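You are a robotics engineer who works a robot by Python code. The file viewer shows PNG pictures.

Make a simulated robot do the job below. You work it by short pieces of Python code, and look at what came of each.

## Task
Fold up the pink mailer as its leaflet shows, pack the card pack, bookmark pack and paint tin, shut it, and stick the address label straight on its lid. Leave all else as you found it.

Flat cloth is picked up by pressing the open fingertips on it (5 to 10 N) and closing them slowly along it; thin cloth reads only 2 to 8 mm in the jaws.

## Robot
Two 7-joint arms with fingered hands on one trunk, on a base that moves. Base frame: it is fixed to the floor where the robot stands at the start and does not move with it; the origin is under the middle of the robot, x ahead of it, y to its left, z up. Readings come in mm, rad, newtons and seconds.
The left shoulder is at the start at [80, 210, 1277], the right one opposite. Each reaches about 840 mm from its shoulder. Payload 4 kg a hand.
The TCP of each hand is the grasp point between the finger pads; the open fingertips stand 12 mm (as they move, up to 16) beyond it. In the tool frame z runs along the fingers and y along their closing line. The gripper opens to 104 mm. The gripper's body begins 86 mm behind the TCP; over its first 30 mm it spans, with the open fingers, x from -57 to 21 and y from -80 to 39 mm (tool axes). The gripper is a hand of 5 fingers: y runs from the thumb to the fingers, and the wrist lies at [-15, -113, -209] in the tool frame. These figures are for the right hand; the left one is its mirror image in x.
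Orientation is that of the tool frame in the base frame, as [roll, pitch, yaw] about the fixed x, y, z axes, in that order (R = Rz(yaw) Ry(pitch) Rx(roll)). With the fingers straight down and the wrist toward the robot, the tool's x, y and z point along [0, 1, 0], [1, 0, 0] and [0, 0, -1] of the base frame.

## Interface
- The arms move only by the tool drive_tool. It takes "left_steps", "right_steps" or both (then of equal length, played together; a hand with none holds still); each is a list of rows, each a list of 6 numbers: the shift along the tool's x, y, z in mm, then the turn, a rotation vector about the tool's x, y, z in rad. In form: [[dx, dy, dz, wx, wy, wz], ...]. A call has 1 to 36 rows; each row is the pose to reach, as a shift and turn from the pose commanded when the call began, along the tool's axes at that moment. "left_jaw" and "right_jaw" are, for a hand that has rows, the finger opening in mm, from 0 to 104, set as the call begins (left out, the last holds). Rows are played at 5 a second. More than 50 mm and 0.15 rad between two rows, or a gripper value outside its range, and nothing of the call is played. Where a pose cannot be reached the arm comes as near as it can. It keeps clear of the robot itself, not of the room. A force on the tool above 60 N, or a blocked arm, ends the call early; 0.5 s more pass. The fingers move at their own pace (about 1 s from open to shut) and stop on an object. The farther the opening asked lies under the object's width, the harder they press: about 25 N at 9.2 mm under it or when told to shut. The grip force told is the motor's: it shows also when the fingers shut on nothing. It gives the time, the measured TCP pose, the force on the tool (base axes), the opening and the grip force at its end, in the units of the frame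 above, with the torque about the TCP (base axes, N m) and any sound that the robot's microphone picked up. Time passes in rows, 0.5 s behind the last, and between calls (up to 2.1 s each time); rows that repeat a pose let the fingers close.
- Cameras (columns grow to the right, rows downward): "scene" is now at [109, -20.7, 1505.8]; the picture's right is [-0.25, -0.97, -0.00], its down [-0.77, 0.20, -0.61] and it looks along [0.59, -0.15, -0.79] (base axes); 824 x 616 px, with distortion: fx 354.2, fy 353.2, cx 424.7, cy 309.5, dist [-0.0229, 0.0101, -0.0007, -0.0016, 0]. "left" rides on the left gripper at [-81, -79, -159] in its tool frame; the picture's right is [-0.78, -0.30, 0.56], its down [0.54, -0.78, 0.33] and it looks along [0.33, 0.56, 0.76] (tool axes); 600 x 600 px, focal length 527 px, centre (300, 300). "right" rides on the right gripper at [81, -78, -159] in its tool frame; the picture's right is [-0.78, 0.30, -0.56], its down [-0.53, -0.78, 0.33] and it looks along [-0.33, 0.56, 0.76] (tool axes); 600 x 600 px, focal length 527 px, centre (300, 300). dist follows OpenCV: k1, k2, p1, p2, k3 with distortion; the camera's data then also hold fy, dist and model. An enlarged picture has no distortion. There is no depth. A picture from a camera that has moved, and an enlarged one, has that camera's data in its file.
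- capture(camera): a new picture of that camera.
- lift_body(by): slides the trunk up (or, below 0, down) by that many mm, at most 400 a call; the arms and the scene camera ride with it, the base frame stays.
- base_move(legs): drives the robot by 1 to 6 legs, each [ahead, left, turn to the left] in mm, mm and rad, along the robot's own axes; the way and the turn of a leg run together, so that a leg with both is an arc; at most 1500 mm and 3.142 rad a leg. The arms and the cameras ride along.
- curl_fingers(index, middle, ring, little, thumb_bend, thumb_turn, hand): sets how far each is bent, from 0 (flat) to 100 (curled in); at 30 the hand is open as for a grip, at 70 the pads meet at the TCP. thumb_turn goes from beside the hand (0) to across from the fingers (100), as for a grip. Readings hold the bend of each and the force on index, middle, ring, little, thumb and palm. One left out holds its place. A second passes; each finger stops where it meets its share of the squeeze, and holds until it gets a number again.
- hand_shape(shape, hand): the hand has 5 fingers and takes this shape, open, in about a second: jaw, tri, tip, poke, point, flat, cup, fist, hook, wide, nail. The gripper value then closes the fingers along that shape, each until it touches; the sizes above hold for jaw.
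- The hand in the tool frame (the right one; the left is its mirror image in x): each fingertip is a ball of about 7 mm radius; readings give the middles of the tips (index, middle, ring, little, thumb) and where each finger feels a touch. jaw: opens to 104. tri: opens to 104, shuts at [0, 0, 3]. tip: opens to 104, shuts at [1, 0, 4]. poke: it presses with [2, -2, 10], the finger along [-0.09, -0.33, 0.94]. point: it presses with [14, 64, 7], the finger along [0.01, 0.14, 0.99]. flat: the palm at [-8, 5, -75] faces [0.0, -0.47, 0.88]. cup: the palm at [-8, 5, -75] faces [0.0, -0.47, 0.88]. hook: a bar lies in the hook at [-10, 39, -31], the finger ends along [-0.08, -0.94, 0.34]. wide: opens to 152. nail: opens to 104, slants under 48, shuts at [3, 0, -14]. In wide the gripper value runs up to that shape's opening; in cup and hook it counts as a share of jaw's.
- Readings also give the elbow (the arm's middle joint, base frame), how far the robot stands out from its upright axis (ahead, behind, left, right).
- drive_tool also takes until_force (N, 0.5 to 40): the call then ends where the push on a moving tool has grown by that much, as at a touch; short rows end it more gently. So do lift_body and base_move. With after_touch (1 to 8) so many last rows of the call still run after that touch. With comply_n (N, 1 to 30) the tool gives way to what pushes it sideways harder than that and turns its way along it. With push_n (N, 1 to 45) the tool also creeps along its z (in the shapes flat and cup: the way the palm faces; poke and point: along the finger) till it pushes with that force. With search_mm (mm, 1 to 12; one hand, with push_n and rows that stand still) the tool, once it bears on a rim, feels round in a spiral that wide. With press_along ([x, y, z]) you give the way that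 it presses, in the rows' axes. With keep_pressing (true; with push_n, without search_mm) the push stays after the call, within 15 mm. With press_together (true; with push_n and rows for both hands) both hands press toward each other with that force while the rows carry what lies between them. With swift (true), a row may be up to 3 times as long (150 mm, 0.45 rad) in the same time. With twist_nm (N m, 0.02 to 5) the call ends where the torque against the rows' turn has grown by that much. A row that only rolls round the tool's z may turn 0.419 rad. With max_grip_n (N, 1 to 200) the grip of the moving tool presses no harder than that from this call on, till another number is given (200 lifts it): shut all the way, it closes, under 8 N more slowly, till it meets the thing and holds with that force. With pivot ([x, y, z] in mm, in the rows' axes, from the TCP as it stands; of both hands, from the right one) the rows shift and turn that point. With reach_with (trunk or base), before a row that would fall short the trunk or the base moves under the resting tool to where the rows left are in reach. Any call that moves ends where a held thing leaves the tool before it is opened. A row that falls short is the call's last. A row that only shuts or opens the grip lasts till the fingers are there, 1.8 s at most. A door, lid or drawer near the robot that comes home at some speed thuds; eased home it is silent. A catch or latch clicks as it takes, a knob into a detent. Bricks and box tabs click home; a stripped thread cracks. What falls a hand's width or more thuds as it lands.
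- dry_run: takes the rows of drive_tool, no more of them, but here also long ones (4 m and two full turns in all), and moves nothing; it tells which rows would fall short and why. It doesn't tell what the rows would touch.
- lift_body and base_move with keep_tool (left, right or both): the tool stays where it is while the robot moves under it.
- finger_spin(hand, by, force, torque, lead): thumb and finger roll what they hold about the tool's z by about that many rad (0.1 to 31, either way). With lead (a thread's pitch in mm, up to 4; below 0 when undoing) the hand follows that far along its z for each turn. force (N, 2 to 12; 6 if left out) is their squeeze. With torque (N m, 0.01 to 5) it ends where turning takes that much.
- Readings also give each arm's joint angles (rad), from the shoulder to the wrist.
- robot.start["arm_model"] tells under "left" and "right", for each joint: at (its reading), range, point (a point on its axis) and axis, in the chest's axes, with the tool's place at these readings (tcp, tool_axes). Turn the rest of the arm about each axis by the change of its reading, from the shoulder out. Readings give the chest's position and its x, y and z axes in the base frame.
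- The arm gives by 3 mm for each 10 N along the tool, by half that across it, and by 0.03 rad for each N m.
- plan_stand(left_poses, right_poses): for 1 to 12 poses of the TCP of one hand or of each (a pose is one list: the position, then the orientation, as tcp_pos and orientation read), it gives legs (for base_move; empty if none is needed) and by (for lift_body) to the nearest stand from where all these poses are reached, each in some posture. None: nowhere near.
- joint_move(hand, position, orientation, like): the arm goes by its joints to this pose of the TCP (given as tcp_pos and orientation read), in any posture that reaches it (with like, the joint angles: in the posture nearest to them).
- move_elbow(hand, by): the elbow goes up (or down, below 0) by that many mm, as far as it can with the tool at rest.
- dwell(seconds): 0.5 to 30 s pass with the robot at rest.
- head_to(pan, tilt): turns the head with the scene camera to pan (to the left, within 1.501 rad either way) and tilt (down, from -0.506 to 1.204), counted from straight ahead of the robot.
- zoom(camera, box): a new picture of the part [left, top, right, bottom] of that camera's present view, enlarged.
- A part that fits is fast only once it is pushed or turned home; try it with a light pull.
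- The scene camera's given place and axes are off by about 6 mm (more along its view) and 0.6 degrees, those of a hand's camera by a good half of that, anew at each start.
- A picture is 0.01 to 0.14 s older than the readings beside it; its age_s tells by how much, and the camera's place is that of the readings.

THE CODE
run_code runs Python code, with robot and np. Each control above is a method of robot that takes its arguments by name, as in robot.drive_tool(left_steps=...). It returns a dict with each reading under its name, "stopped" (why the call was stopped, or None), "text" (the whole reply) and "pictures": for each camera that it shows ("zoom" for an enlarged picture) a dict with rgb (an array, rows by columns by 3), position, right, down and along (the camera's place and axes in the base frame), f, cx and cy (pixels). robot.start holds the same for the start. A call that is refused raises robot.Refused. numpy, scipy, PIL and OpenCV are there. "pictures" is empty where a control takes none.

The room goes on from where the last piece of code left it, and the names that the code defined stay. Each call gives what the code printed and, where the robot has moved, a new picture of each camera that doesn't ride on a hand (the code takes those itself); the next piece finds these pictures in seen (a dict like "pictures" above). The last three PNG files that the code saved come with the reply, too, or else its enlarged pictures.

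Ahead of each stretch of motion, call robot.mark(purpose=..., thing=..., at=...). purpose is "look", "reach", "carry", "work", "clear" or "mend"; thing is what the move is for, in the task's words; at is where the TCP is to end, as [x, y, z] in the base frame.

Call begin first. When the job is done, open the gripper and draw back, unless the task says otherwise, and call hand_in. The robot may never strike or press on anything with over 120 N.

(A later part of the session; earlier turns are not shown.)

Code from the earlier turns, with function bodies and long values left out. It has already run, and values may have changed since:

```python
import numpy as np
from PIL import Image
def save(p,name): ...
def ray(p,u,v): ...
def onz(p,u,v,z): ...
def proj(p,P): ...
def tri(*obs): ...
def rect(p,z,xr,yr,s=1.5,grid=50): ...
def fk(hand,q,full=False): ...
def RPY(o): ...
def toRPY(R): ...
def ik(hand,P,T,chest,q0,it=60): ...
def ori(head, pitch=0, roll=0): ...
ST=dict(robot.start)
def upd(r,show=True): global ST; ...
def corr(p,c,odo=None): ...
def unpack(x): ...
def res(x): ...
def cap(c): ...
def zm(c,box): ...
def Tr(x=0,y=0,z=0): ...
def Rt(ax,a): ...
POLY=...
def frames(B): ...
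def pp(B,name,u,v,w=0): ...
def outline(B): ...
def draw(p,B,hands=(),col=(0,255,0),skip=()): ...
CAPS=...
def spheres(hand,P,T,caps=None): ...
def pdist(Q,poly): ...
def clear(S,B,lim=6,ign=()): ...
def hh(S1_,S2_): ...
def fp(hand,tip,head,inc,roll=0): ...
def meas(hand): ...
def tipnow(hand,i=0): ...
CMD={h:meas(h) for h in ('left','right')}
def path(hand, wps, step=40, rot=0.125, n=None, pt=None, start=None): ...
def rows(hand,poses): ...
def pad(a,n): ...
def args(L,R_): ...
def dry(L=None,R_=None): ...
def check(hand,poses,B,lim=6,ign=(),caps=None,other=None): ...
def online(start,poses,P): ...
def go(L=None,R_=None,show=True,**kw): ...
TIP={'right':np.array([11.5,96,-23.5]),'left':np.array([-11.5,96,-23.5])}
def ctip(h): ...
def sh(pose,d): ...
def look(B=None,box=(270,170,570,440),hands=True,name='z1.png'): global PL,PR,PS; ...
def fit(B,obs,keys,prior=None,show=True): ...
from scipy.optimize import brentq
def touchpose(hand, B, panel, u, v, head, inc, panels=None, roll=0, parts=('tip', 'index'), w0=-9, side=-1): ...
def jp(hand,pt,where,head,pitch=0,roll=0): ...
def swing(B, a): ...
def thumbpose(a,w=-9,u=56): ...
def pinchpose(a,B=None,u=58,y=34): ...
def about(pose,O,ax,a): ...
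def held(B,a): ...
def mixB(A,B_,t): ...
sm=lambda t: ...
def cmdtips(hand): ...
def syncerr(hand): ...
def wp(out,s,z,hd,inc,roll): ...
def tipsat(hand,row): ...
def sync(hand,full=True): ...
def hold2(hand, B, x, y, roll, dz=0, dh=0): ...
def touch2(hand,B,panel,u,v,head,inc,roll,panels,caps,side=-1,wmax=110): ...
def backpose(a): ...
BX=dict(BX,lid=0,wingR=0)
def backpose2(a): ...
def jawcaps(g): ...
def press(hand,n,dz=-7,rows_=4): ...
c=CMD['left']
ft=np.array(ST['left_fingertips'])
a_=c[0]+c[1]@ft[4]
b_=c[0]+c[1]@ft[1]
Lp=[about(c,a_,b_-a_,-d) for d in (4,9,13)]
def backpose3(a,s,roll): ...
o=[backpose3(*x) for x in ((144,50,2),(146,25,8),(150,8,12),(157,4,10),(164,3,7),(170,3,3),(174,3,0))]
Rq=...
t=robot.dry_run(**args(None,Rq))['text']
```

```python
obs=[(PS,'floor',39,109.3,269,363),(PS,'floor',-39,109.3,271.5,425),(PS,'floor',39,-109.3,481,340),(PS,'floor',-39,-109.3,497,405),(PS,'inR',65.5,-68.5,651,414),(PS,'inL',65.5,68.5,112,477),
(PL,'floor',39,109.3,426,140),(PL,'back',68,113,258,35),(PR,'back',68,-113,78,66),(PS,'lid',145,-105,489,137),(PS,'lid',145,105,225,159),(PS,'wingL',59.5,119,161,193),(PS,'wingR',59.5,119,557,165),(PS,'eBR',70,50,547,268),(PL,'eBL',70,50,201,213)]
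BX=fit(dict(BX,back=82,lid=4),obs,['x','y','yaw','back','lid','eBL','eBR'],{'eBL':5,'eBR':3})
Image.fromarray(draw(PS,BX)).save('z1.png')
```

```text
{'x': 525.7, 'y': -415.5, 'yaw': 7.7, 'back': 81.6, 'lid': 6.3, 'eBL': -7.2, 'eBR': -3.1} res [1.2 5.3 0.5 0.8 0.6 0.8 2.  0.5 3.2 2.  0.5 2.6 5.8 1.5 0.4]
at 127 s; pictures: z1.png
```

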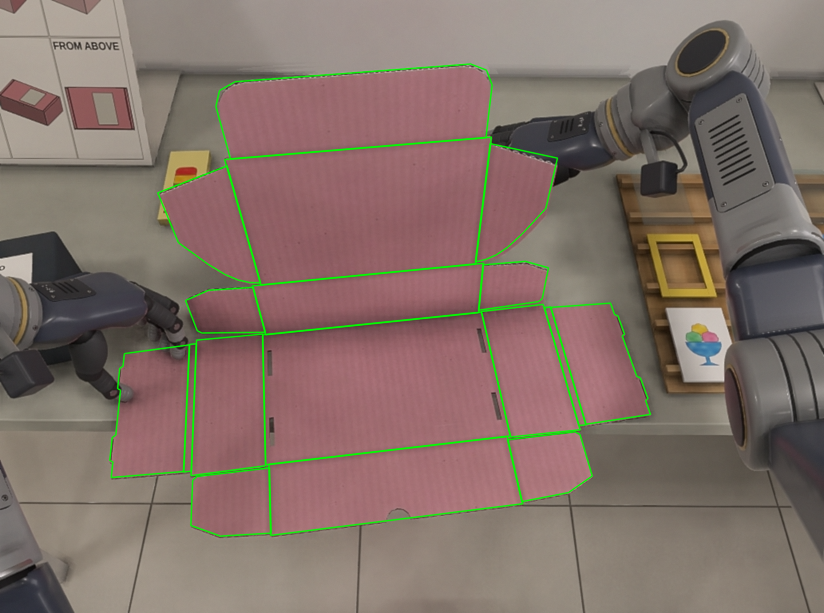

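```python
RING=np.array([-33.3,97.7,-23.9])
def touch3(hand,B,panel,u,v,head,inc,roll,panels,caps,pt,side=-1,wmax=70):
    F=frames(B); T=ori(head,inc-28,roll); pt=np.array(pt,float)*([-1,1,1] if hand=='left' else 1)
    def pose(w): return pp(B,panel,u,v,side*w)-T@pt,T
    def gap(w,who=False):
        C,Rr,N=spheres(hand,*pose(w),caps); g=(1e9,)
        for n in panels:
            M,k,sg=F[n]; Q=(C-M[:3,3])@M[:3,:3]; Q[:,1]*=sg; d=pdist(Q,POLY[k])-Rr; i=d.argmin(); g=min(g,(round(d[i],4),N[i],n,np.round(Q[i,:2]).tolist()))
        return g if who else g[0]
    w=wmax
    while w>0 and gap(w)>0: w-=1.5
    w=brentq(gap,w,w+1.5) if 0<w<wmax else w
    return pose(w),gap(w,True)[1:]
MID=np.array([-10.7,106.1,-19.4])
def frontpose(a):
    return touch3('right',dict(BX,front=a),'front',np.interp(a,[0,30,60],[46,50,54]),68,np.interp(a,[0,90],[42,36]),np.interp(a,[0,60,145],[12,16,26]),0,['front','eFR'],CAPS['flat'],MID)
A=[0,10,22,35,50,65,80,95,110,122,133,141]
o=[frontpose(a) for a in A]; Rq=[x[0] for x in o]
for a,x in zip(A,o): print(a,np.round(x[0][0]+x[0][1]@MID),x[1])
def hold3(hand,B,x,y,roll,g,dz=0):
    sg=1 if hand=='left' else -1
    pit=-np.degrees(np.arctan((6*np.sin(np.radians(roll))+1)/(g+15)))
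    return jp(hand,(6,7+g/2,3.5),pp(B,'floor',x,y,6.5+dz),B['yaw']-sg*90,pit,sg*roll)
hL=hold3('left',BX,13,2,11,90)
check('left',[hL]*len(A),[dict(BX,front=a) for a in A],8,caps=jawcaps(90))
print([hh(spheres('left',*hL,jawcaps(90)),spheres('right',*p,CAPS['flat'])) for p in Rq[-3:]])
pre=sh(Rq[0],(0,0,-8))
Rp=path('right',[fp('right',(715,-585,860),76,19),fp('right',(590,-640,865),66,18),fp('right',(420,-600,830),52,14),sh(pre,(-52,-26,8)),sh(pre,(-36,-14,0)),pre])
check('right',Rp,BX,8,caps=CAPS['flat']); sync('left',False)
c=CMD['left']
Lp=path('left',[sh(c,(0,0,30)),sh(hold3('left',BX,-5,90,12,90),(0,0,45)),sh(hL,(0,0,22)),sh(hL,(0,0,6))],pt=(0,0,0))
check('left',Lp[1:],BX,6,caps=jawcaps(90)); dry(Lp,Rp+Rq)
```

```text
0 [ 416. -499.  759.] ('lit', 'eFR', [20.0, 66.0])
10 [ 412. -499.  771.] ('lit', 'eFR', [17.0, 64.0])
22 [ 410. -500.  784.] ('lit', 'eFR', [11.0, 56.0])
35 [ 411. -500.  799.] ('lit', 'eFR', [10.0, 61.0])
50 [ 417. -499.  814.] ('ring', 'front', [53.0, 91.0])
65 [ 427. -497.  826.] ('ring', 'front', [55.0, 91.0])
80 [ 440. -496.  834.] ('ring', 'front', [57.0, 91.0])
95 [ 455. -494.  838.] ('ring', 'front', [58.0, 91.0])
110 [ 470. -492.  837.] ('ring', 'front', [58.0, 91.0])
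122 [ 482. -490.  834.] ('ring', 'front', [59.0, 91.0])
133 [ 492. -489.  828.] ('ring', 'front', [59.0, 91.0])
141 [ 498. -488.  823.] ('tip2', 'front', [54.0, 68.0])
left 12 rows; near: {('tip', 'floor'): (-2.0, 0), ('ttip', 'floor'): (-2.9, 0), ('ttip', 'outL'): (2.0, 0), ('tip', 'table'): (0.0, 0), ('ttip', 'table'): (-0.9, 0)} 
[(76, 'fing', 'tip2'), (70, 'fing', 'tip2'), (66, 'fing', 'tip2')]
right 17 rows; near: {('lit', 'eFR'): (7.9, 16)} 
sync left [-0.1  0.3 -4.7] 0.000
left 10 rows; near: {('tip', 'eBL'): (3.4, 1), ('tip', 'floor'): (4.0, 9), ('ttip', 'floor'): (3.1, 9), ('ttip', 'table'): (5.1, 9)} 
right hand would fall short: row 13, 14, 15, 16, 17, 18, 19, 20, 21, 22, 23, 24, 25 (row 13: joint 1, 3 at its end (1 is at the shoulder); short by 9.0 mm and 0.017 rad; another posture of the arm reaches the last pose; with reach_with the robot looks for a place from which the rows are in reach)
left fingertips at the last pose, as now bent (base frame): [[535.0, -391.0, 790.0], [552.0, -388.0, 794.0], [567.0, -388.0, 801.0], [579.0, -388.0, 815.0], [533.0, -327.0, 792.0]]
right fingertips at the last pose, as now bent (base frame): [[479.0, -475.0, 825.0], [501.0, -488.0, 822.0], [507.0, -510.0, 825.0], [502.0, -541.0, 836.0], [430.0, -475.0, 847.0]]
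at 127 s; pictures: scene
```

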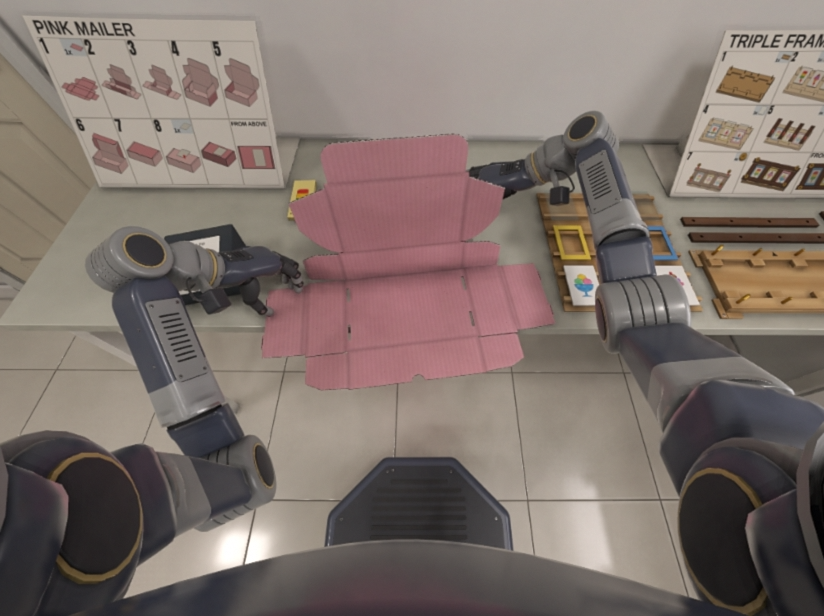

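```python
robot.mark(purpose='reach',thing='pink mailer front wall',at=list(pre[0]))
r=upd(robot.lift_body(by=130))
CMD['left']=sh(CMD['left'],(0,0,130));CMD['right']=sh(CMD['right'],(0,0,130)); sync('left');sync('right')
def frontpose(a):
    return touch3('right',dict(BX,front=a),'front',np.interp(a,[0,30,60],[46,50,54]),48,np.interp(a,[0,90],[42,36]),np.interp(a,[0,60,145],[12,16,26]),0,['front','eFR'],CAPS['flat'],MID)
o=[frontpose(a) for a in A]; Rq=[x[0] for x in o]; print([x[1] for x in o[:4]])
pre=sh(Rq[0],(0,0,-7))
Rp=path('right',[fp('right',(700,-600,950),74,19),fp('right',(570,-630,900),64,18),fp('right',(420,-570,835),52,14),sh(pre,(-52,-26,10)),sh(pre,(-36,-14,0)),pre])
check('right',Rp,BX,8,caps=CAPS['flat'])
Lp=path('left',[sh(hold3('left',BX,-12,95,12,90),(0,0,85)),sh(hL,(0,0,30)),sh(hL,(0,0,6))],pt=(0,0,0),n=14)
check('left',Lp,BX,6,caps=jawcaps(90)); dry(Lp,Rp+Rq)
```

```text
t 129.3 stopped: None
left [531.9, -184.2, 917.0] [3.113, 0.104, 0.919] F [-0.2, -0.2, -0.2] gap 47.6 ff [0.1, 0.0, 0.0, 0.0, 0.0, 0.1]
right [726.8, -561.9, 932.0] [2.987, -0.007, 2.897] F [-0.3, 0.2, 0.8] gap 0.0 ff [0.0, 0.0, 0.0, 0.0, 0.1, 0.1]
sync left [-0. -0. -0.] 0.019
sync right [ 2.3 -0.8 -4. ] 0.007
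[('lit', 'front', [72.0, 115.0]), ('lit', 'front', [70.0, 112.0]), ('lit', 'front', [56.0, 103.0]), ('lit', 'front', [61.0, 103.0])]
right 18 rows; near: {('lit', 'front'): (6.4, 17), ('lit', 'eFR'): (6.9, 17)} 
left 14 rows; near: {('tip', 'floor'): (4.0, 13), ('ttip', 'floor'): (3.1, 13), ('ttip', 'table'): (5.1, 13)} 
every row is in reach
left fingertips at the last pose, as now bent (base frame): [[535.0, -391.0, 794.0], [552.0, -388.0, 798.0], [567.0, -387.0, 804.0], [579.0, -387.0, 819.0], [533.0, -327.0, 795.0]]
right fingertips at the last pose, as now bent (base frame): [[474.0, -455.0, 827.0], [495.0, -468.0, 824.0], [502.0, -491.0, 827.0], [496.0, -522.0, 838.0], [425.0, -456.0, 848.0]]
at 129 s; pictures: scene
```

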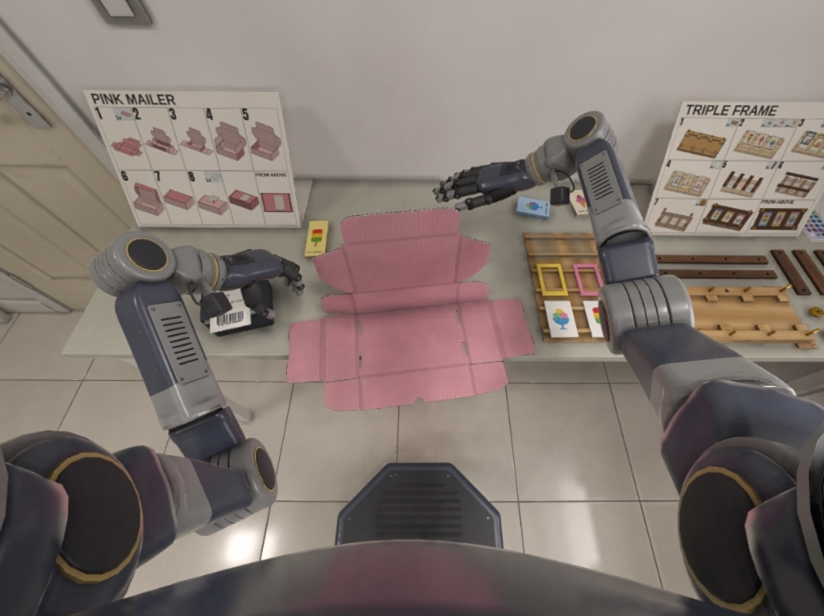

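```python
r=go(Lp,Rp,False,left_jaw=90)
r=press('left',20,-5)
look(BX,(270,190,570,460))
```

```text
t 135.3 stopped: None
left [537.2, -359.3, 792.7] [3.122, -0.199, 0.13] F [-2.0, -1.8, 19.9] gap 92.0 ff [7.4, 0.0, 0.0, 0.0, 12.5, 0.1]
right [334.7, -536.3, 700.9] [2.859, 0.001, 2.305] F [0.5, -0.4, -0.6] gap 0.0 ff [0.0, 0.0, 0.0, 0.0, 0.0, 0.1]
  > left_mean force: [-2.83, -1.61, 18.79]
  > left_still pressing with: 20
  > left_touch: [[-8.2, 57.3, 10.1], -, -, -, [-1.5, -60.0, 8.6]]
  > right_mean force: [0.25, -0.09, 0.09]
  > left joints allow a turn about the tool's z of: [2.618, -3.84]
  left tip [ 538.4 -411.7  788.5] err 1.4 q [0.18, 0.18, -0.3, 1.46, 0.67, -1.31, -1.45]
at 135 s; pictures: scene, z1.png, z2.png
```

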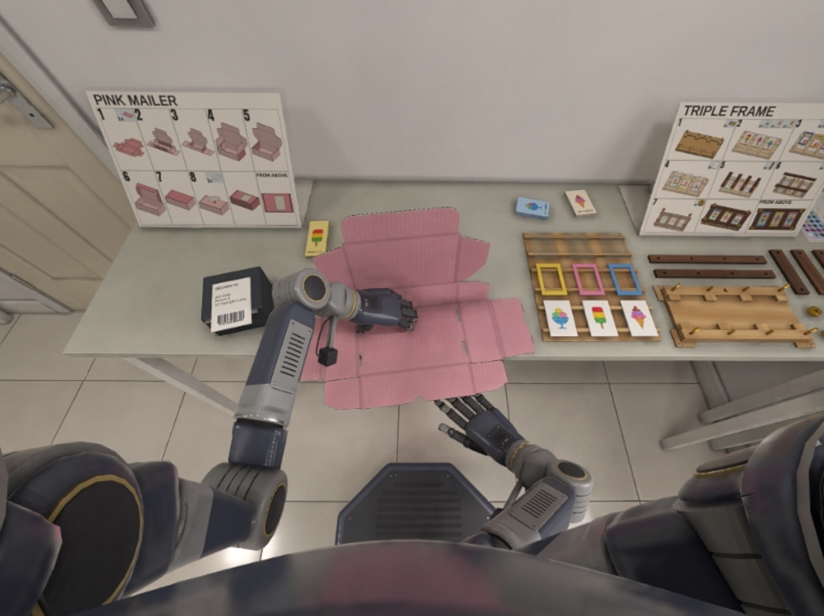

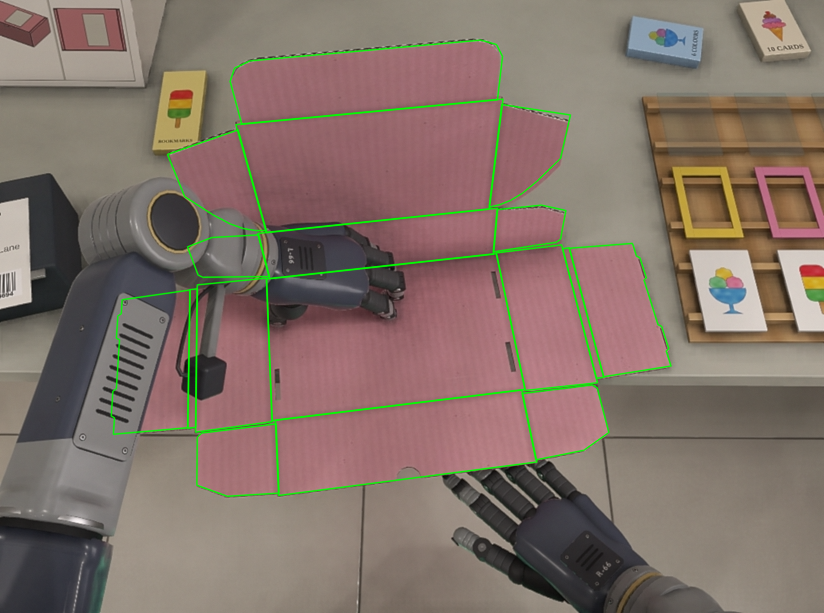

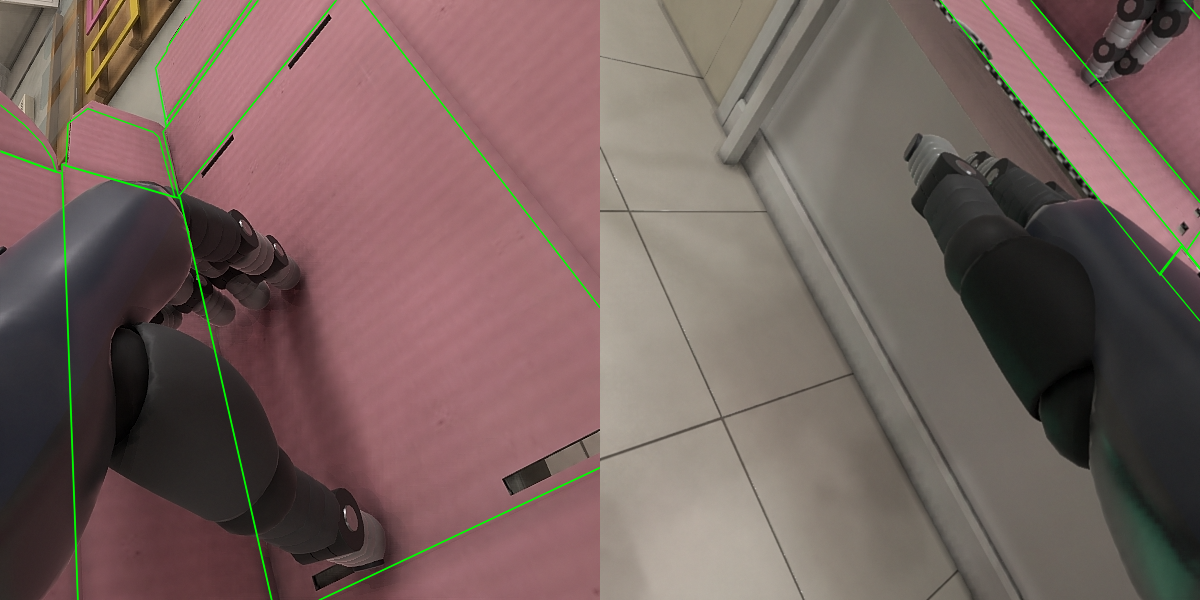

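```python
robot.mark(purpose='work',thing='pink mailer front wall',at=list(Rq[-1][0]))
r=go(None,path('right',Rq[:-1],step=16))
print(r.get('right_touch'))
Re=path('right',[frontpose(a)[0] for a in (141,148,156)],step=5)
r=go(None,Re,until_force=5)
look(dict(BX,front=146),(270,190,570,460))
```

```text
t 138.0 stopped: None
left [539.6, -358.4, 793.0] [3.126, -0.205, 0.139] F [0.5, -0.8, 20.2] gap 88.2 ff [6.1, 0.0, 0.0, 0.0, 13.7, 0.0]
right [397.4, -522.6, 805.3] [3.073, 0.0, 2.204] F [-4.0, -0.2, 1.9] gap 0.0 ff [0.1, 4.0, 0.0, 0.0, 0.0, 0.1]
  > left_still pressing with: 20
  > left_touch: [[-8.4, 58.2, 9.8], -, -, -, [-1.1, -59.6, 9.1]]
  > right_touch: [-, [-13.0, 114.3, -19.0], -, -, -]
  > right joints allow a turn about the tool's z of: [0.524, -1.222]
  right tip [ 466.  -457.1  835.2] err 2.7 q [1.38, -0.93, -0.61, 2.01, 0.25, -1.21, -1.7]
[None, [-13.0, 114.3, -19.0], None, None, None]
t 139.5 stopped: None
left [539.7, -358.7, 793.1] [3.124, -0.205, 0.138] F [-0.2, -1.1, 20.1] gap 90.5 ff [5.7, 0.1, 0.1, 0.0, 13.8, 0.1]
right [414.0, -518.8, 791.4] [3.09, 0.006, 2.205] F [-2.6, 0.8, 3.8] gap 0.0 ff [0.1, 4.0, 0.0, 0.0, 0.1, 0.0]
  > left_still pressing with: 20
  > left_touch: [[-8.7, 58.3, 10.5], -, -, -, [-1.0, -59.2, 9.6]]
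  > right_touch: [-, [-15.6, 114.3, -20.7], -, -, -]
  > right joints allow a turn about the tool's z of: [0.698, -1.222]
  right tip [ 482.8 -452.8  819.6] err 2.7 q [1.41, -0.9, -0.67, 1.93, 0.2, -1.17, -1.67]
at 139 s; pictures: scene, z1.png, z2.png
```

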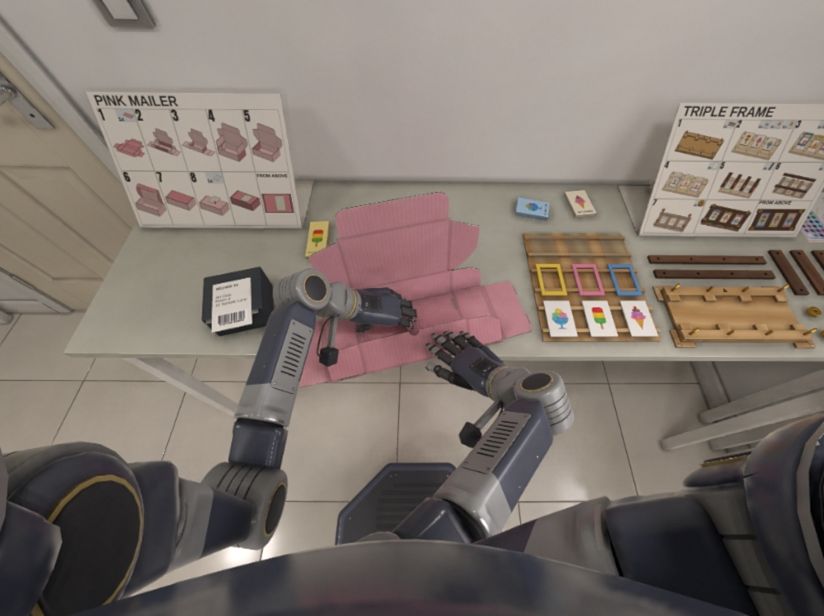

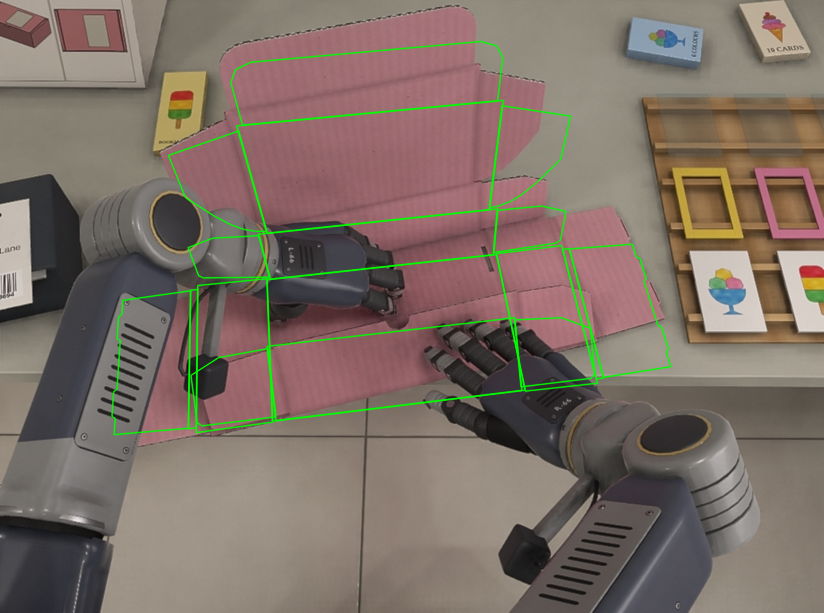

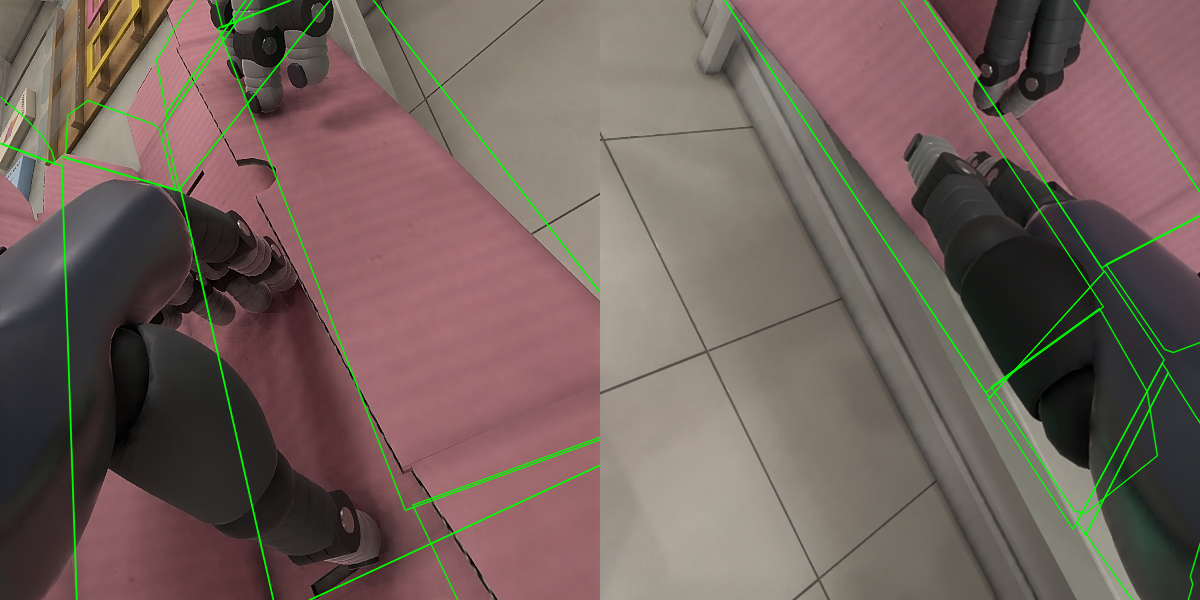

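```python
obs=[(PS,'floor',39,-109.3,487,258),(PS,'inR',65.5,-68.5,663,319),(PS,'inR',65.5,68.5,615,207),(PS,'inL',65.5,68.5,136,445),
(PS,'lid',145,-105,478,64),(PS,'lid',145,105,226,110),(PS,'wingL',59.5,119,161,152),(PS,'wingR',59.5,119,545,84),(PS,'eBR',70,50,546,182),
(PL,'front',68,-113,403,472),(PL,'front',68,-10.5,257,197),(PL,'front',68,10.5,238,164),(PS,'front',68,-10.5,386,322),(PS,'front',68,10.5,410,316),(PS,'eFR',70,50,590,293)]
Bf=fit(dict(BX,yaw=14,front=135),obs,['x','y','yaw','back','front','eFR'],{'eFR':3})
Image.fromarray(draw(PS,Bf)).save('z1.png');Image.fromarray(np.hstack([draw(p,Bf) for p in (PL,PR)])).save('z2.png')
Fi=np.linalg.inv(frames(Bf)['floor'][0]); print([(Fi@np.r_[tipnow('left',i),1])[:3] for i in (0,4)],np.linalg.inv(frames(Bf)['front'][0])@np.r_[tipnow('right',1),1])
```

```text
{'x': 541.4, 'y': -416.1, 'yaw': 14.9, 'back': 77.7, 'front': 135.7, 'eFR': -0.2} res [2.9 2.8 1.9 8.3 1.9 2.6 2.4 6.7 2.9 2.8 2.3 1.9 0.7 1.1 0. ]
[array([3.5, 4.4, 6.7]), array([ 23.4, 108. ,   6.9])] [44.2 37.7 -5.7  1. ]
at 139 s; pictures: z1.png, z2.png
```

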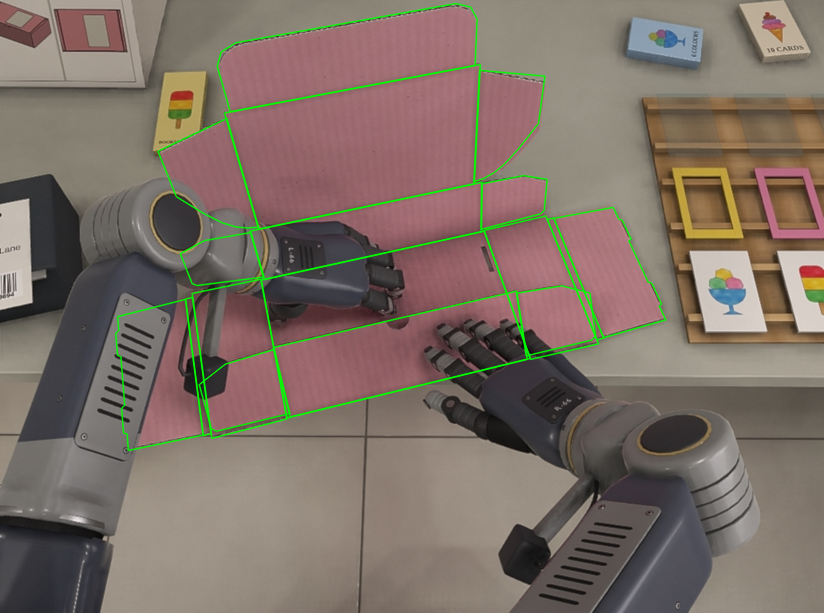

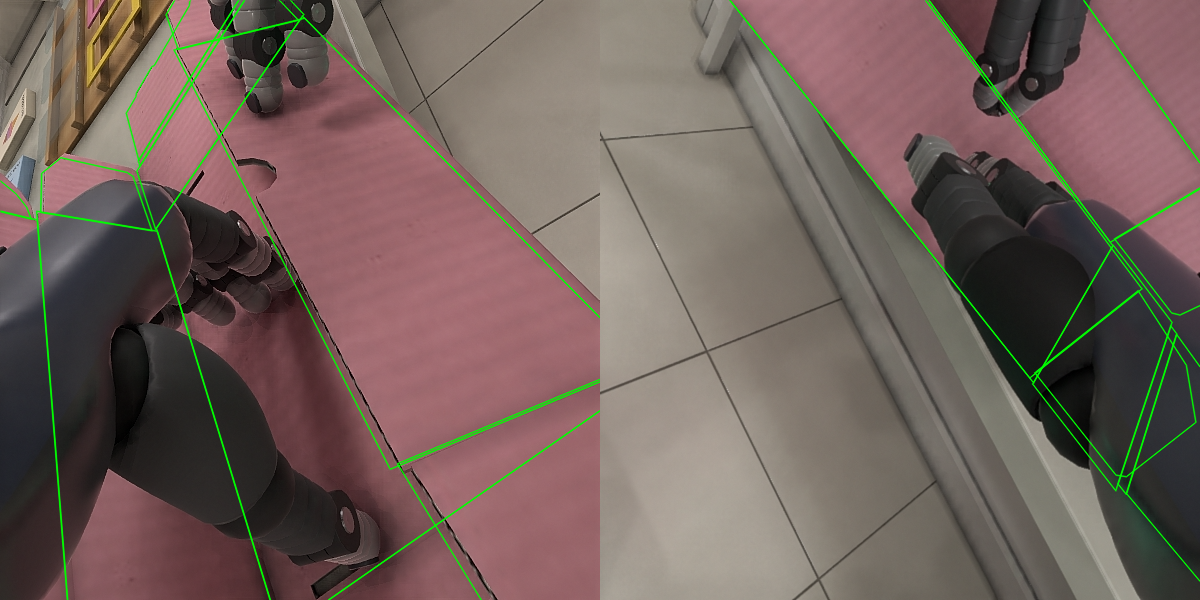

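```python
BX=dict(Bf,eFR=0)
ex=frames(BX)['floor'][0][:3,0]; ey=frames(BX)['floor'][0][:3,1]
c=CMD['right']
r=go(None,path('right',[sh(c,ex*6+[0,0,-17])],step=3),until_force=6)
print(np.linalg.inv(frames(dict(BX,front=146))['front'][0])@np.r_[tipnow('right',1),1])
PLk=cap('left')
c=CMD['right']
Rp=path('right',[sh(c,-ex*10+[0,0,18]),sh(c,-ex*36+[0,0,27]),sh(c,-ex*62+[0,0,28]-ey*10),sh(c,-ex*80+[0,0,28]-ey*35)],step=18)
robot.mark(purpose='clear',thing='pink mailer front wall',at=list(Rp[-1][0]))
r=go(None,Rp)
look(dict(BX,front=85),(270,190,570,460)); Image.fromarray(draw(PLk,dict(BX,front=146))).save('z3.png')
```

```text
t 140.9 stopped: stopped in row 5 (right hand): the force on the tool changed by as much as was asked; the commanded pose now lies on the row's line, as far along as the tool got
left [539.7, -358.8, 792.9] [3.124, -0.205, 0.138] F [-1.1, -1.9, 20.1] gap 88.4 ff [5.6, 0.0, 0.1, 0.0, 13.7, 0.0]
right [415.4, -517.0, 790.9] [3.068, 0.011, 2.204] F [-1.6, 0.3, 6.2] gap 0.0 ff [0.0, 5.5, 0.1, 0.1, 0.0, 0.0]
  > left_still pressing with: 20
  > left_touch: [[-7.4, 58.3, 10.1], -, -, -, [-1.2, -60.2, 8.8]]
  > right_touch: [-, [-16.1, 114.0, -19.3], -, -, -]
  > right joints allow a turn about the tool's z of: [0.698, -1.222]
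  > stopped in row 5 (right hand): the force on the tool changed by as much as was asked; the commanded pose now lies on the row's line, as far along as the tool got
  right tip [ 483.7 -451.3  821.2] err 19.0 q [1.4, -0.89, -0.66, 1.92, 0.24, -1.16, -1.68]
[ 42.6  38.  -15.    1. ]
t 143.3 stopped: None
left [540.3, -357.5, 792.4] [3.124, -0.202, 0.138] F [-0.8, -1.4, 20.6] gap 91.7 ff [6.3, 0.1, 0.0, 0.1, 14.2, 0.1]
right [346.0, -574.5, 812.8] [3.106, 0.003, 2.201] F [-0.1, -0.5, -0.2] gap 0.0 ff [0.0, 0.1, 0.1, 0.0, 0.0, 0.0]
  > left_still pressing with: 20
  > left_touch: [[-8.5, 57.0, 9.9], -, -, -, [-0.2, -60.1, 9.0]]
  > right joints allow a turn about the tool's z of: [0.524, -1.222]
  right tip [ 415.5 -508.6  839.6] err 4.6 q [1.3, -0.87, -0.37, 2.12, 0.4, -1.38, -1.77]
at 143 s; pictures: scene, z1.png, z2.png, z3.png
```

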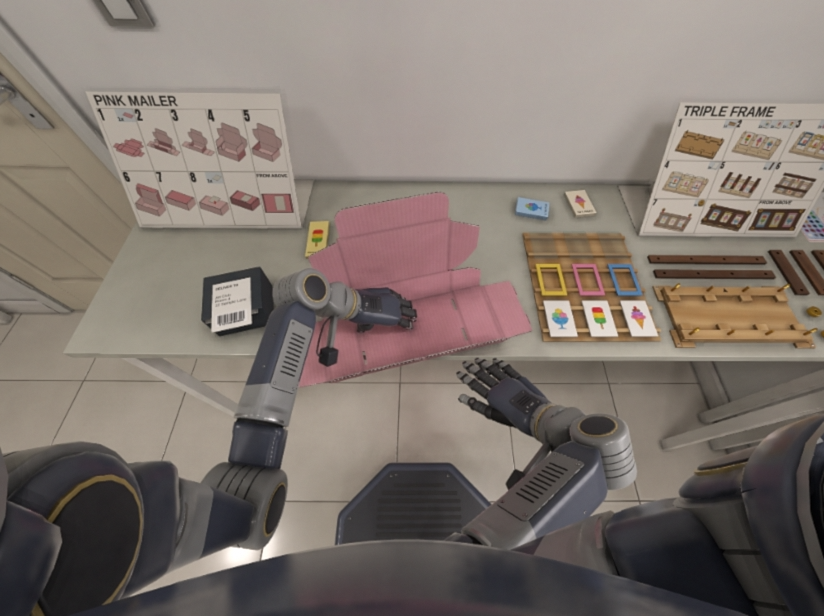

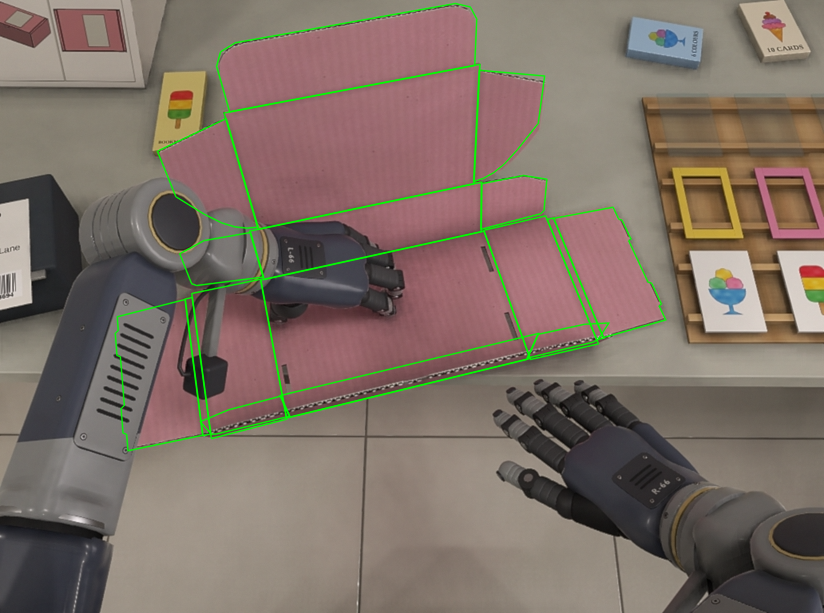

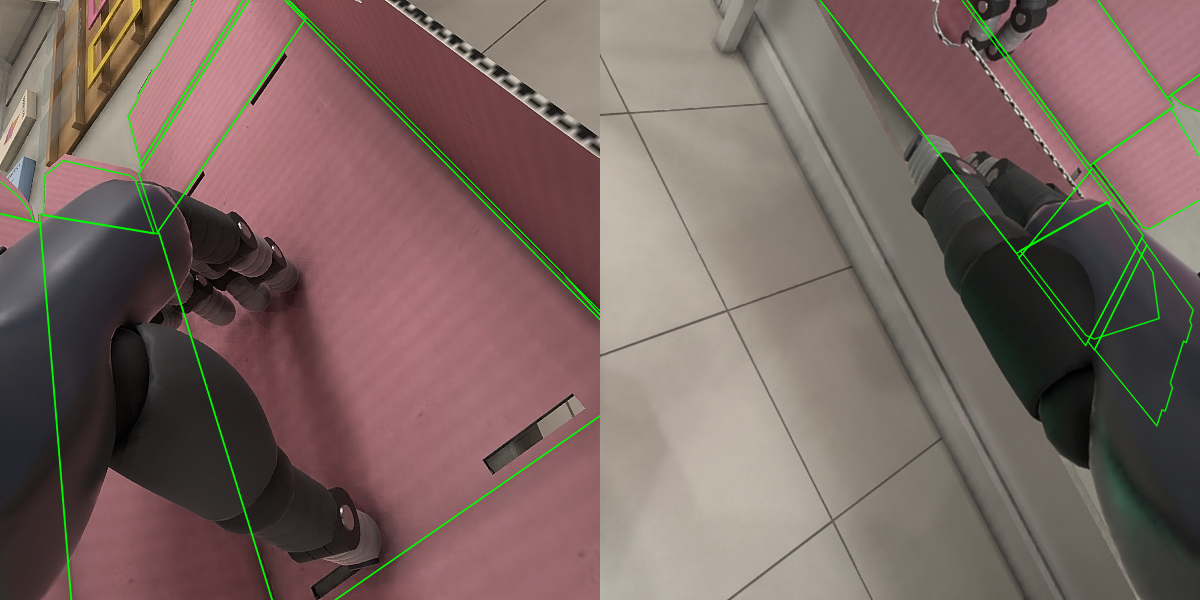

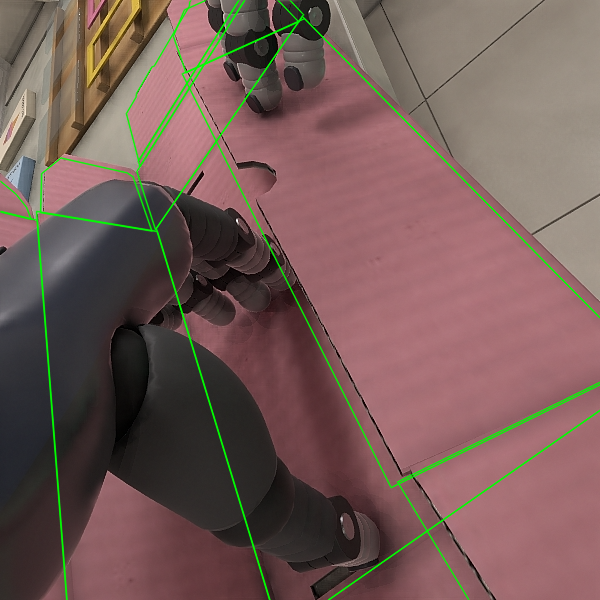

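```python
Pz=zm('scene',[320,200,530,390]); save(Pz,'z1.png')
obs=[(PS,'floor',39,-109.3,487,258),(PS,'floor',-39,-109.3,510,325),(PS,'floor',-39,109.3,285,374),(PL,'floor',-39,-109.3,269,79),(PL,'floor',-39,109.3,533,434),(PS,'inR',65.5,-68.5,663,319),(PS,'inR',65.5,68.5,615,207),(PS,'inL',65.5,68.5,136,445),
(PS,'lid',145,-105,478,64),(PS,'lid',145,105,226,110),(PS,'wingL',59.5,119,161,152),(PS,'wingR',59.5,119,545,84),(PS,'eBR',70,50,546,182),(PS,'back',68,-113,484,181),
(PR,'front',68,10.5,367,39),(PS,'front',68,113,536,353),(PS,'front',68,-113,279,414)]
B_=fit(dict(BX,front=74),obs,['x','y','yaw','back','lid','front'])
Image.fromarray(draw(Pz,B_)).save('z2.png')
print(clear(spheres('left',*meas('left'),jawcaps(90)),B_,15))
```

```text
{'x': 544.0, 'y': -414.7, 'yaw': 14.3, 'back': 80.4, 'lid': 3.6, 'front': 69.7} res [1.2 1.4 3.4 4.6 6.4 1.5 2.1 8.9 2.4 1.9 3.6 6.2 2.7 2.2 1.9 5.6 2.2]
{('tip', 'floor'): -2.8, ('fing', 'floor'): 13.2, ('ttip', 'floor'): -3.4, ('ttip', 'outL'): 0.2, ('tip', 'table'): -0.8, ('ttip', 'table'): -1.4}
at 143 s; pictures: z1.png, z2.png
```

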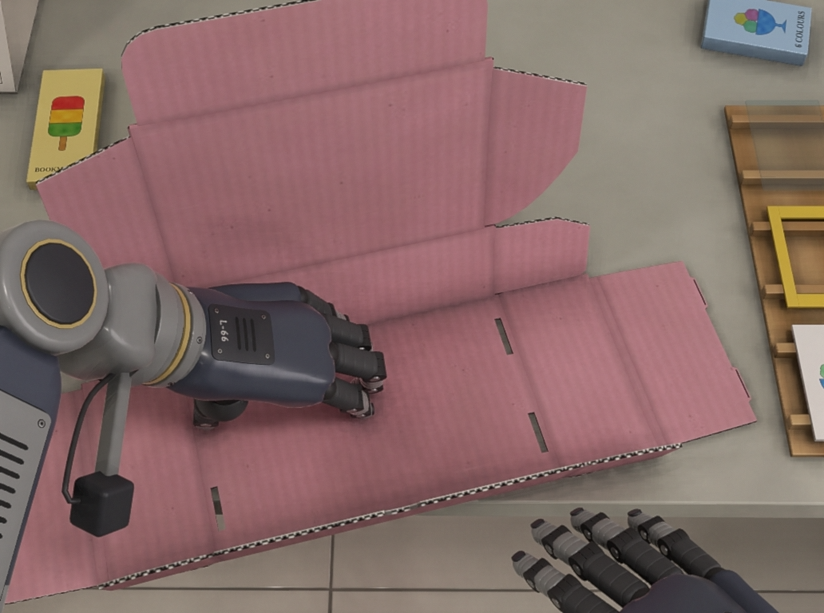

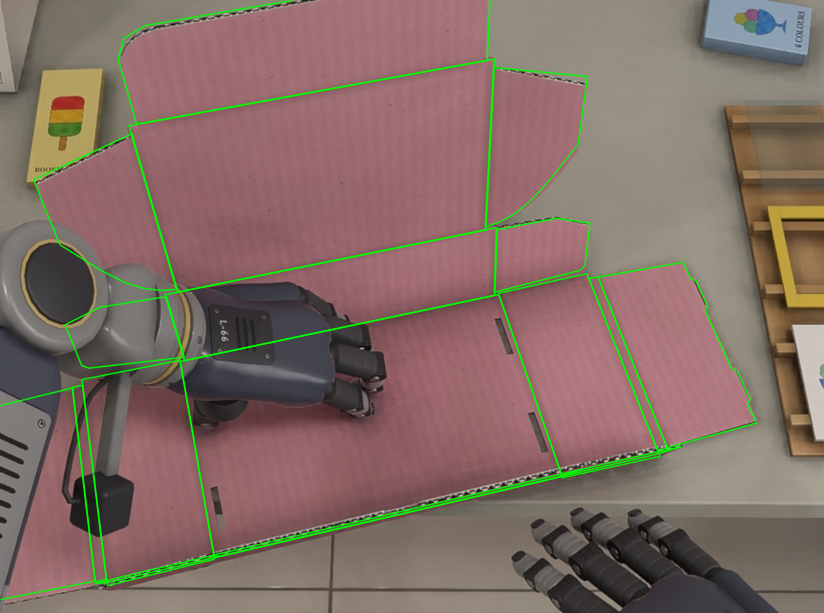

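```python
BX=dict(B_,front=72)
def frontpose(a,r_):
    return touch3('right',dict(BX,front=a),'front',r_,30,40,np.interp(a,[70,140],[20,28]),0,['front','eFR'],CAPS['flat'],MID)
o=[frontpose(*x) for x in ((66,58),(80,60),(95,62),(110,62),(122,60),(131,57),(137,54))]
for x in o: print(np.round(x[0][0]+x[0][1]@MID),x[1])
Rq=path('right',[x[0] for x in o],step=16)
print(hh(spheres('left',*meas('left'),jawcaps(90)),spheres('right',*Rq[-1],CAPS['flat'])))
t=robot.dry_run(**args(None,Rq))['text']; print(t); assert t.startswith('every')
robot.mark(purpose='work',thing='pink mailer front wall',at=list(Rq[-1][0]))
r=go(None,Rq)
c=CMD['right']
r=go(None,path('right',[sh(c,ex*3+[0,0,-12])],step=3))
r=upd(robot.dwell(seconds=8))
look(dict(BX,front=140),(270,190,570,460))
```

```text
[ 446. -471.  831.] ('ring', 'front', [61.0, 53.0])
[ 459. -468.  840.] ('ring', 'front', [63.0, 53.0])
[ 475. -463.  846.] ('ring', 'front', [66.0, 53.0])
[ 491. -459.  845.] ('ring', 'front', [66.0, 53.0])
[ 503. -456.  839.] ('ring', 'front', [65.0, 53.0])
[ 510. -454.  831.] ('tip2', 'front', [57.0, 30.0])
[ 513. -454.  826.] ('tip2', 'front', [54.0, 30.0])
(32, 'fing', 'tip2')
every row is in reach
right fingertips at the last pose, as now bent (base frame): [[491.0, -442.0, 827.0], [514.0, -453.0, 822.0], [521.0, -476.0, 827.0], [519.0, -507.0, 840.0], [443.0, -446.0, 850.0]]
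t 145.6 stopped: None
left [540.1, -357.9, 792.2] [3.123, -0.205, 0.137] F [1.5, -1.2, 19.4] gap 91.6 ff [6.6, 0.1, 0.0, 0.0, 12.4, 0.0]
right [426.1, -512.2, 804.9] [3.123, 0.0, 2.276] F [-5.4, -1.9, 3.5] gap 0.0 ff [0.1, 6.2, 0.0, 0.1, 0.1, 0.0]
  > left_still pressing with: 20
  > left_touch: [[-7.5, 56.8, 10.3], -, -, -, [-0.3, -60.4, 8.8]]
  > right_touch: [-, [-13.7, 113.7, -18.7], -, -, -]
  > right joints allow a turn about the tool's z of: [0.698, -1.047]
  right tip [ 490.9 -441.   830.1] err 2.3 q [1.43, -0.85, -0.8, 1.93, 0.1, -1.24, -1.57]
t 147.1 stopped: None
left [540.0, -357.3, 792.1] [3.123, -0.206, 0.137] F [0.7, -0.2, 20.6] gap 91.6 ff [7.0, 0.1, 0.0, 0.1, 13.8, 0.0]
right [428.5, -512.3, 794.7] [3.098, 0.006, 2.272] F [-6.5, -2.9, 7.2] gap 0.0 ff [0.0, 11.2, 0.3, 0.1, 0.1, 0.1]
  > left_still pressing with: 20
  > left_touch: [[-6.1, 58.8, 10.1], -, -, -, [-0.4, -60.1, 8.9]]
  > right_touch: [-, [-14.2, 116.1, -21.9], [-33.9, 100.9, -18.5], -, -]
  > right joints allow a turn about the tool's z of: [0.698, -1.047]
  right tip [ 492.9 -441.7  822.2] err 1.5 q [1.43, -0.84, -0.78, 1.89, 0.15, -1.21, -1.61]
t 155.1 stopped: None
left [539.8, -357.3, 792.0] [3.122, -0.207, 0.137] F [0.7, -1.3, 20.5] gap 90.4 ff [7.4, 0.0, 0.0, 0.0, 13.2, 0.0]
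right [429.8, -509.9, 797.5] [3.084, 0.008, 2.272] F [-3.0, -0.1, 12.1] gap 0.0 ff [0.0, 11.5, 0.0, 0.0, 0.0, 0.1]
  > left_mean force: [0.47, -0.89, 20.71]
  > left_still pressing with: 20
  > left_touch: [[-7.1, 58.2, 10.5], -, -, -, [-0.3, -61.2, 9.6]]
  > right_mean force: [-3.91, -0.99, 11.77]
  > right_touch: [-, [-14.1, 112.4, -17.7], -, -, -]
at 155 s; pictures: scene, z1.png, z2.png
```

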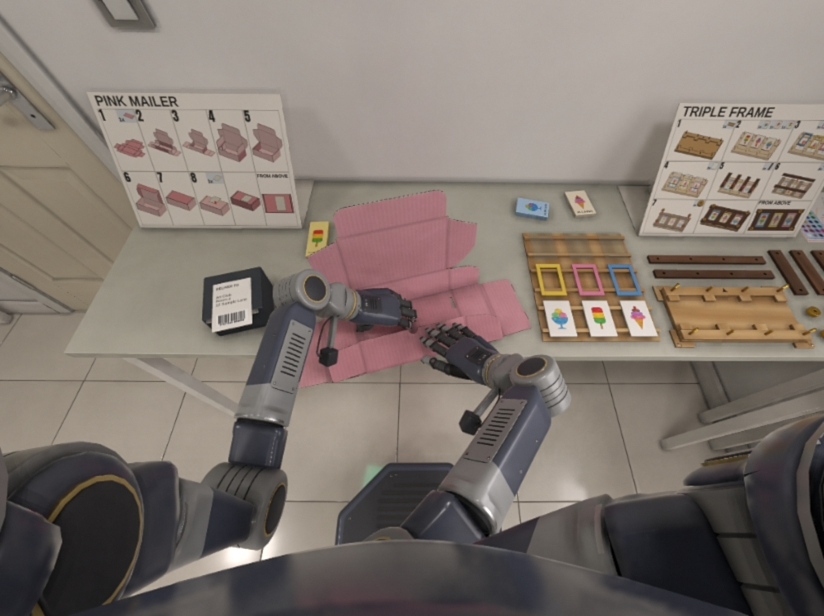

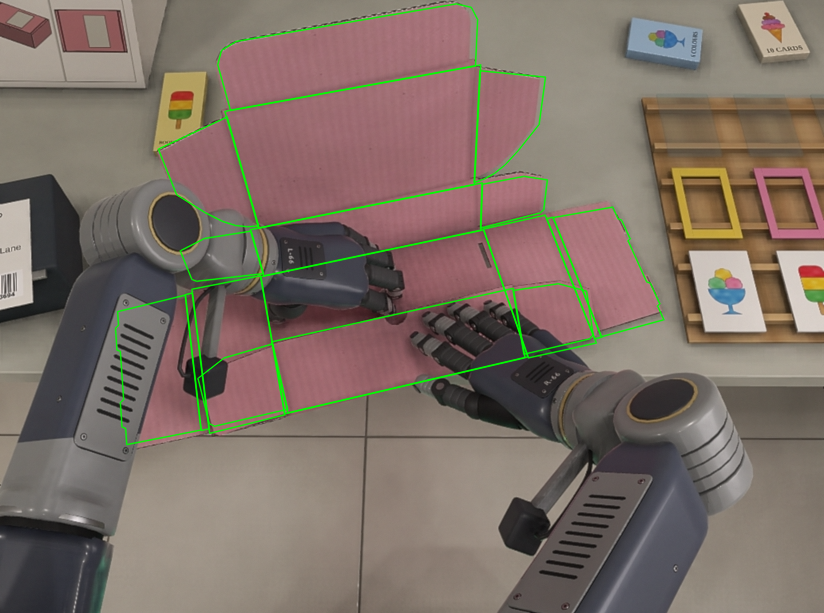

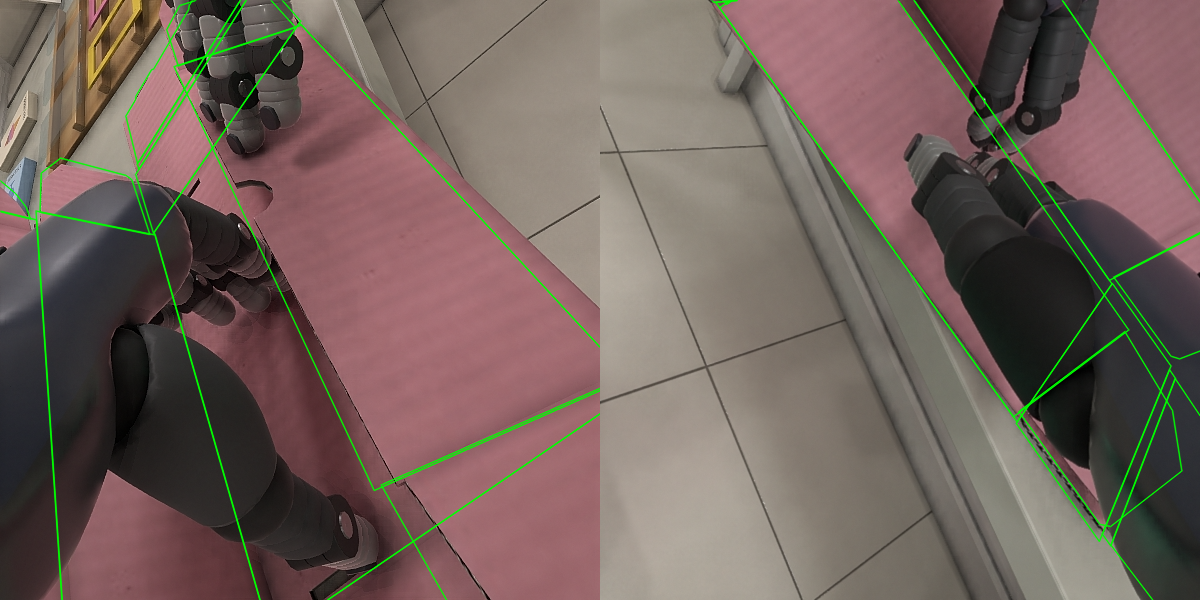

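```python
c=CMD['right']
Rp=path('right',[sh(c,-ex*8+[0,0,24]),sh(c,-ex*36+[0,0,36]),sh(c,-ex*64+[0,0,40]-ey*25),sh(c,-ex*84+[0,0,48]-ey*80)],step=20)
robot.mark(purpose='clear',thing='pink mailer front wall',at=list(Rp[-1][0]))
r=go(None,Rp)
look(dict(BX,front=80),(320,200,530,390))
```

```text
t 157.2 stopped: None
left [540.4, -357.4, 792.2] [3.122, -0.205, 0.137] F [-0.3, -1.3, 20.3] gap 90.4 ff [7.2, 0.1, 0.0, 0.1, 13.1, 0.0]
right [365.3, -611.7, 839.7] [3.136, -0.001, 2.268] F [-0.4, 0.5, 0.2] gap 0.0 ff [0.1, 0.0, 0.0, 0.0, 0.0, 0.0]
  > left_still pressing with: 20
  > left_touch: [[-6.9, 58.3, 9.6], -, -, -, [-0.3, -61.4, 9.0]]
  > right joints allow a turn about the tool's z of: [0.873, -0.698]
  right tip [ 430.9 -540.9  863.6] err 2.6 q [1.41, -0.68, -0.52, 2.15, 0.33, -1.61, -1.67]
at 157 s; pictures: scene, z1.png, z2.png
```

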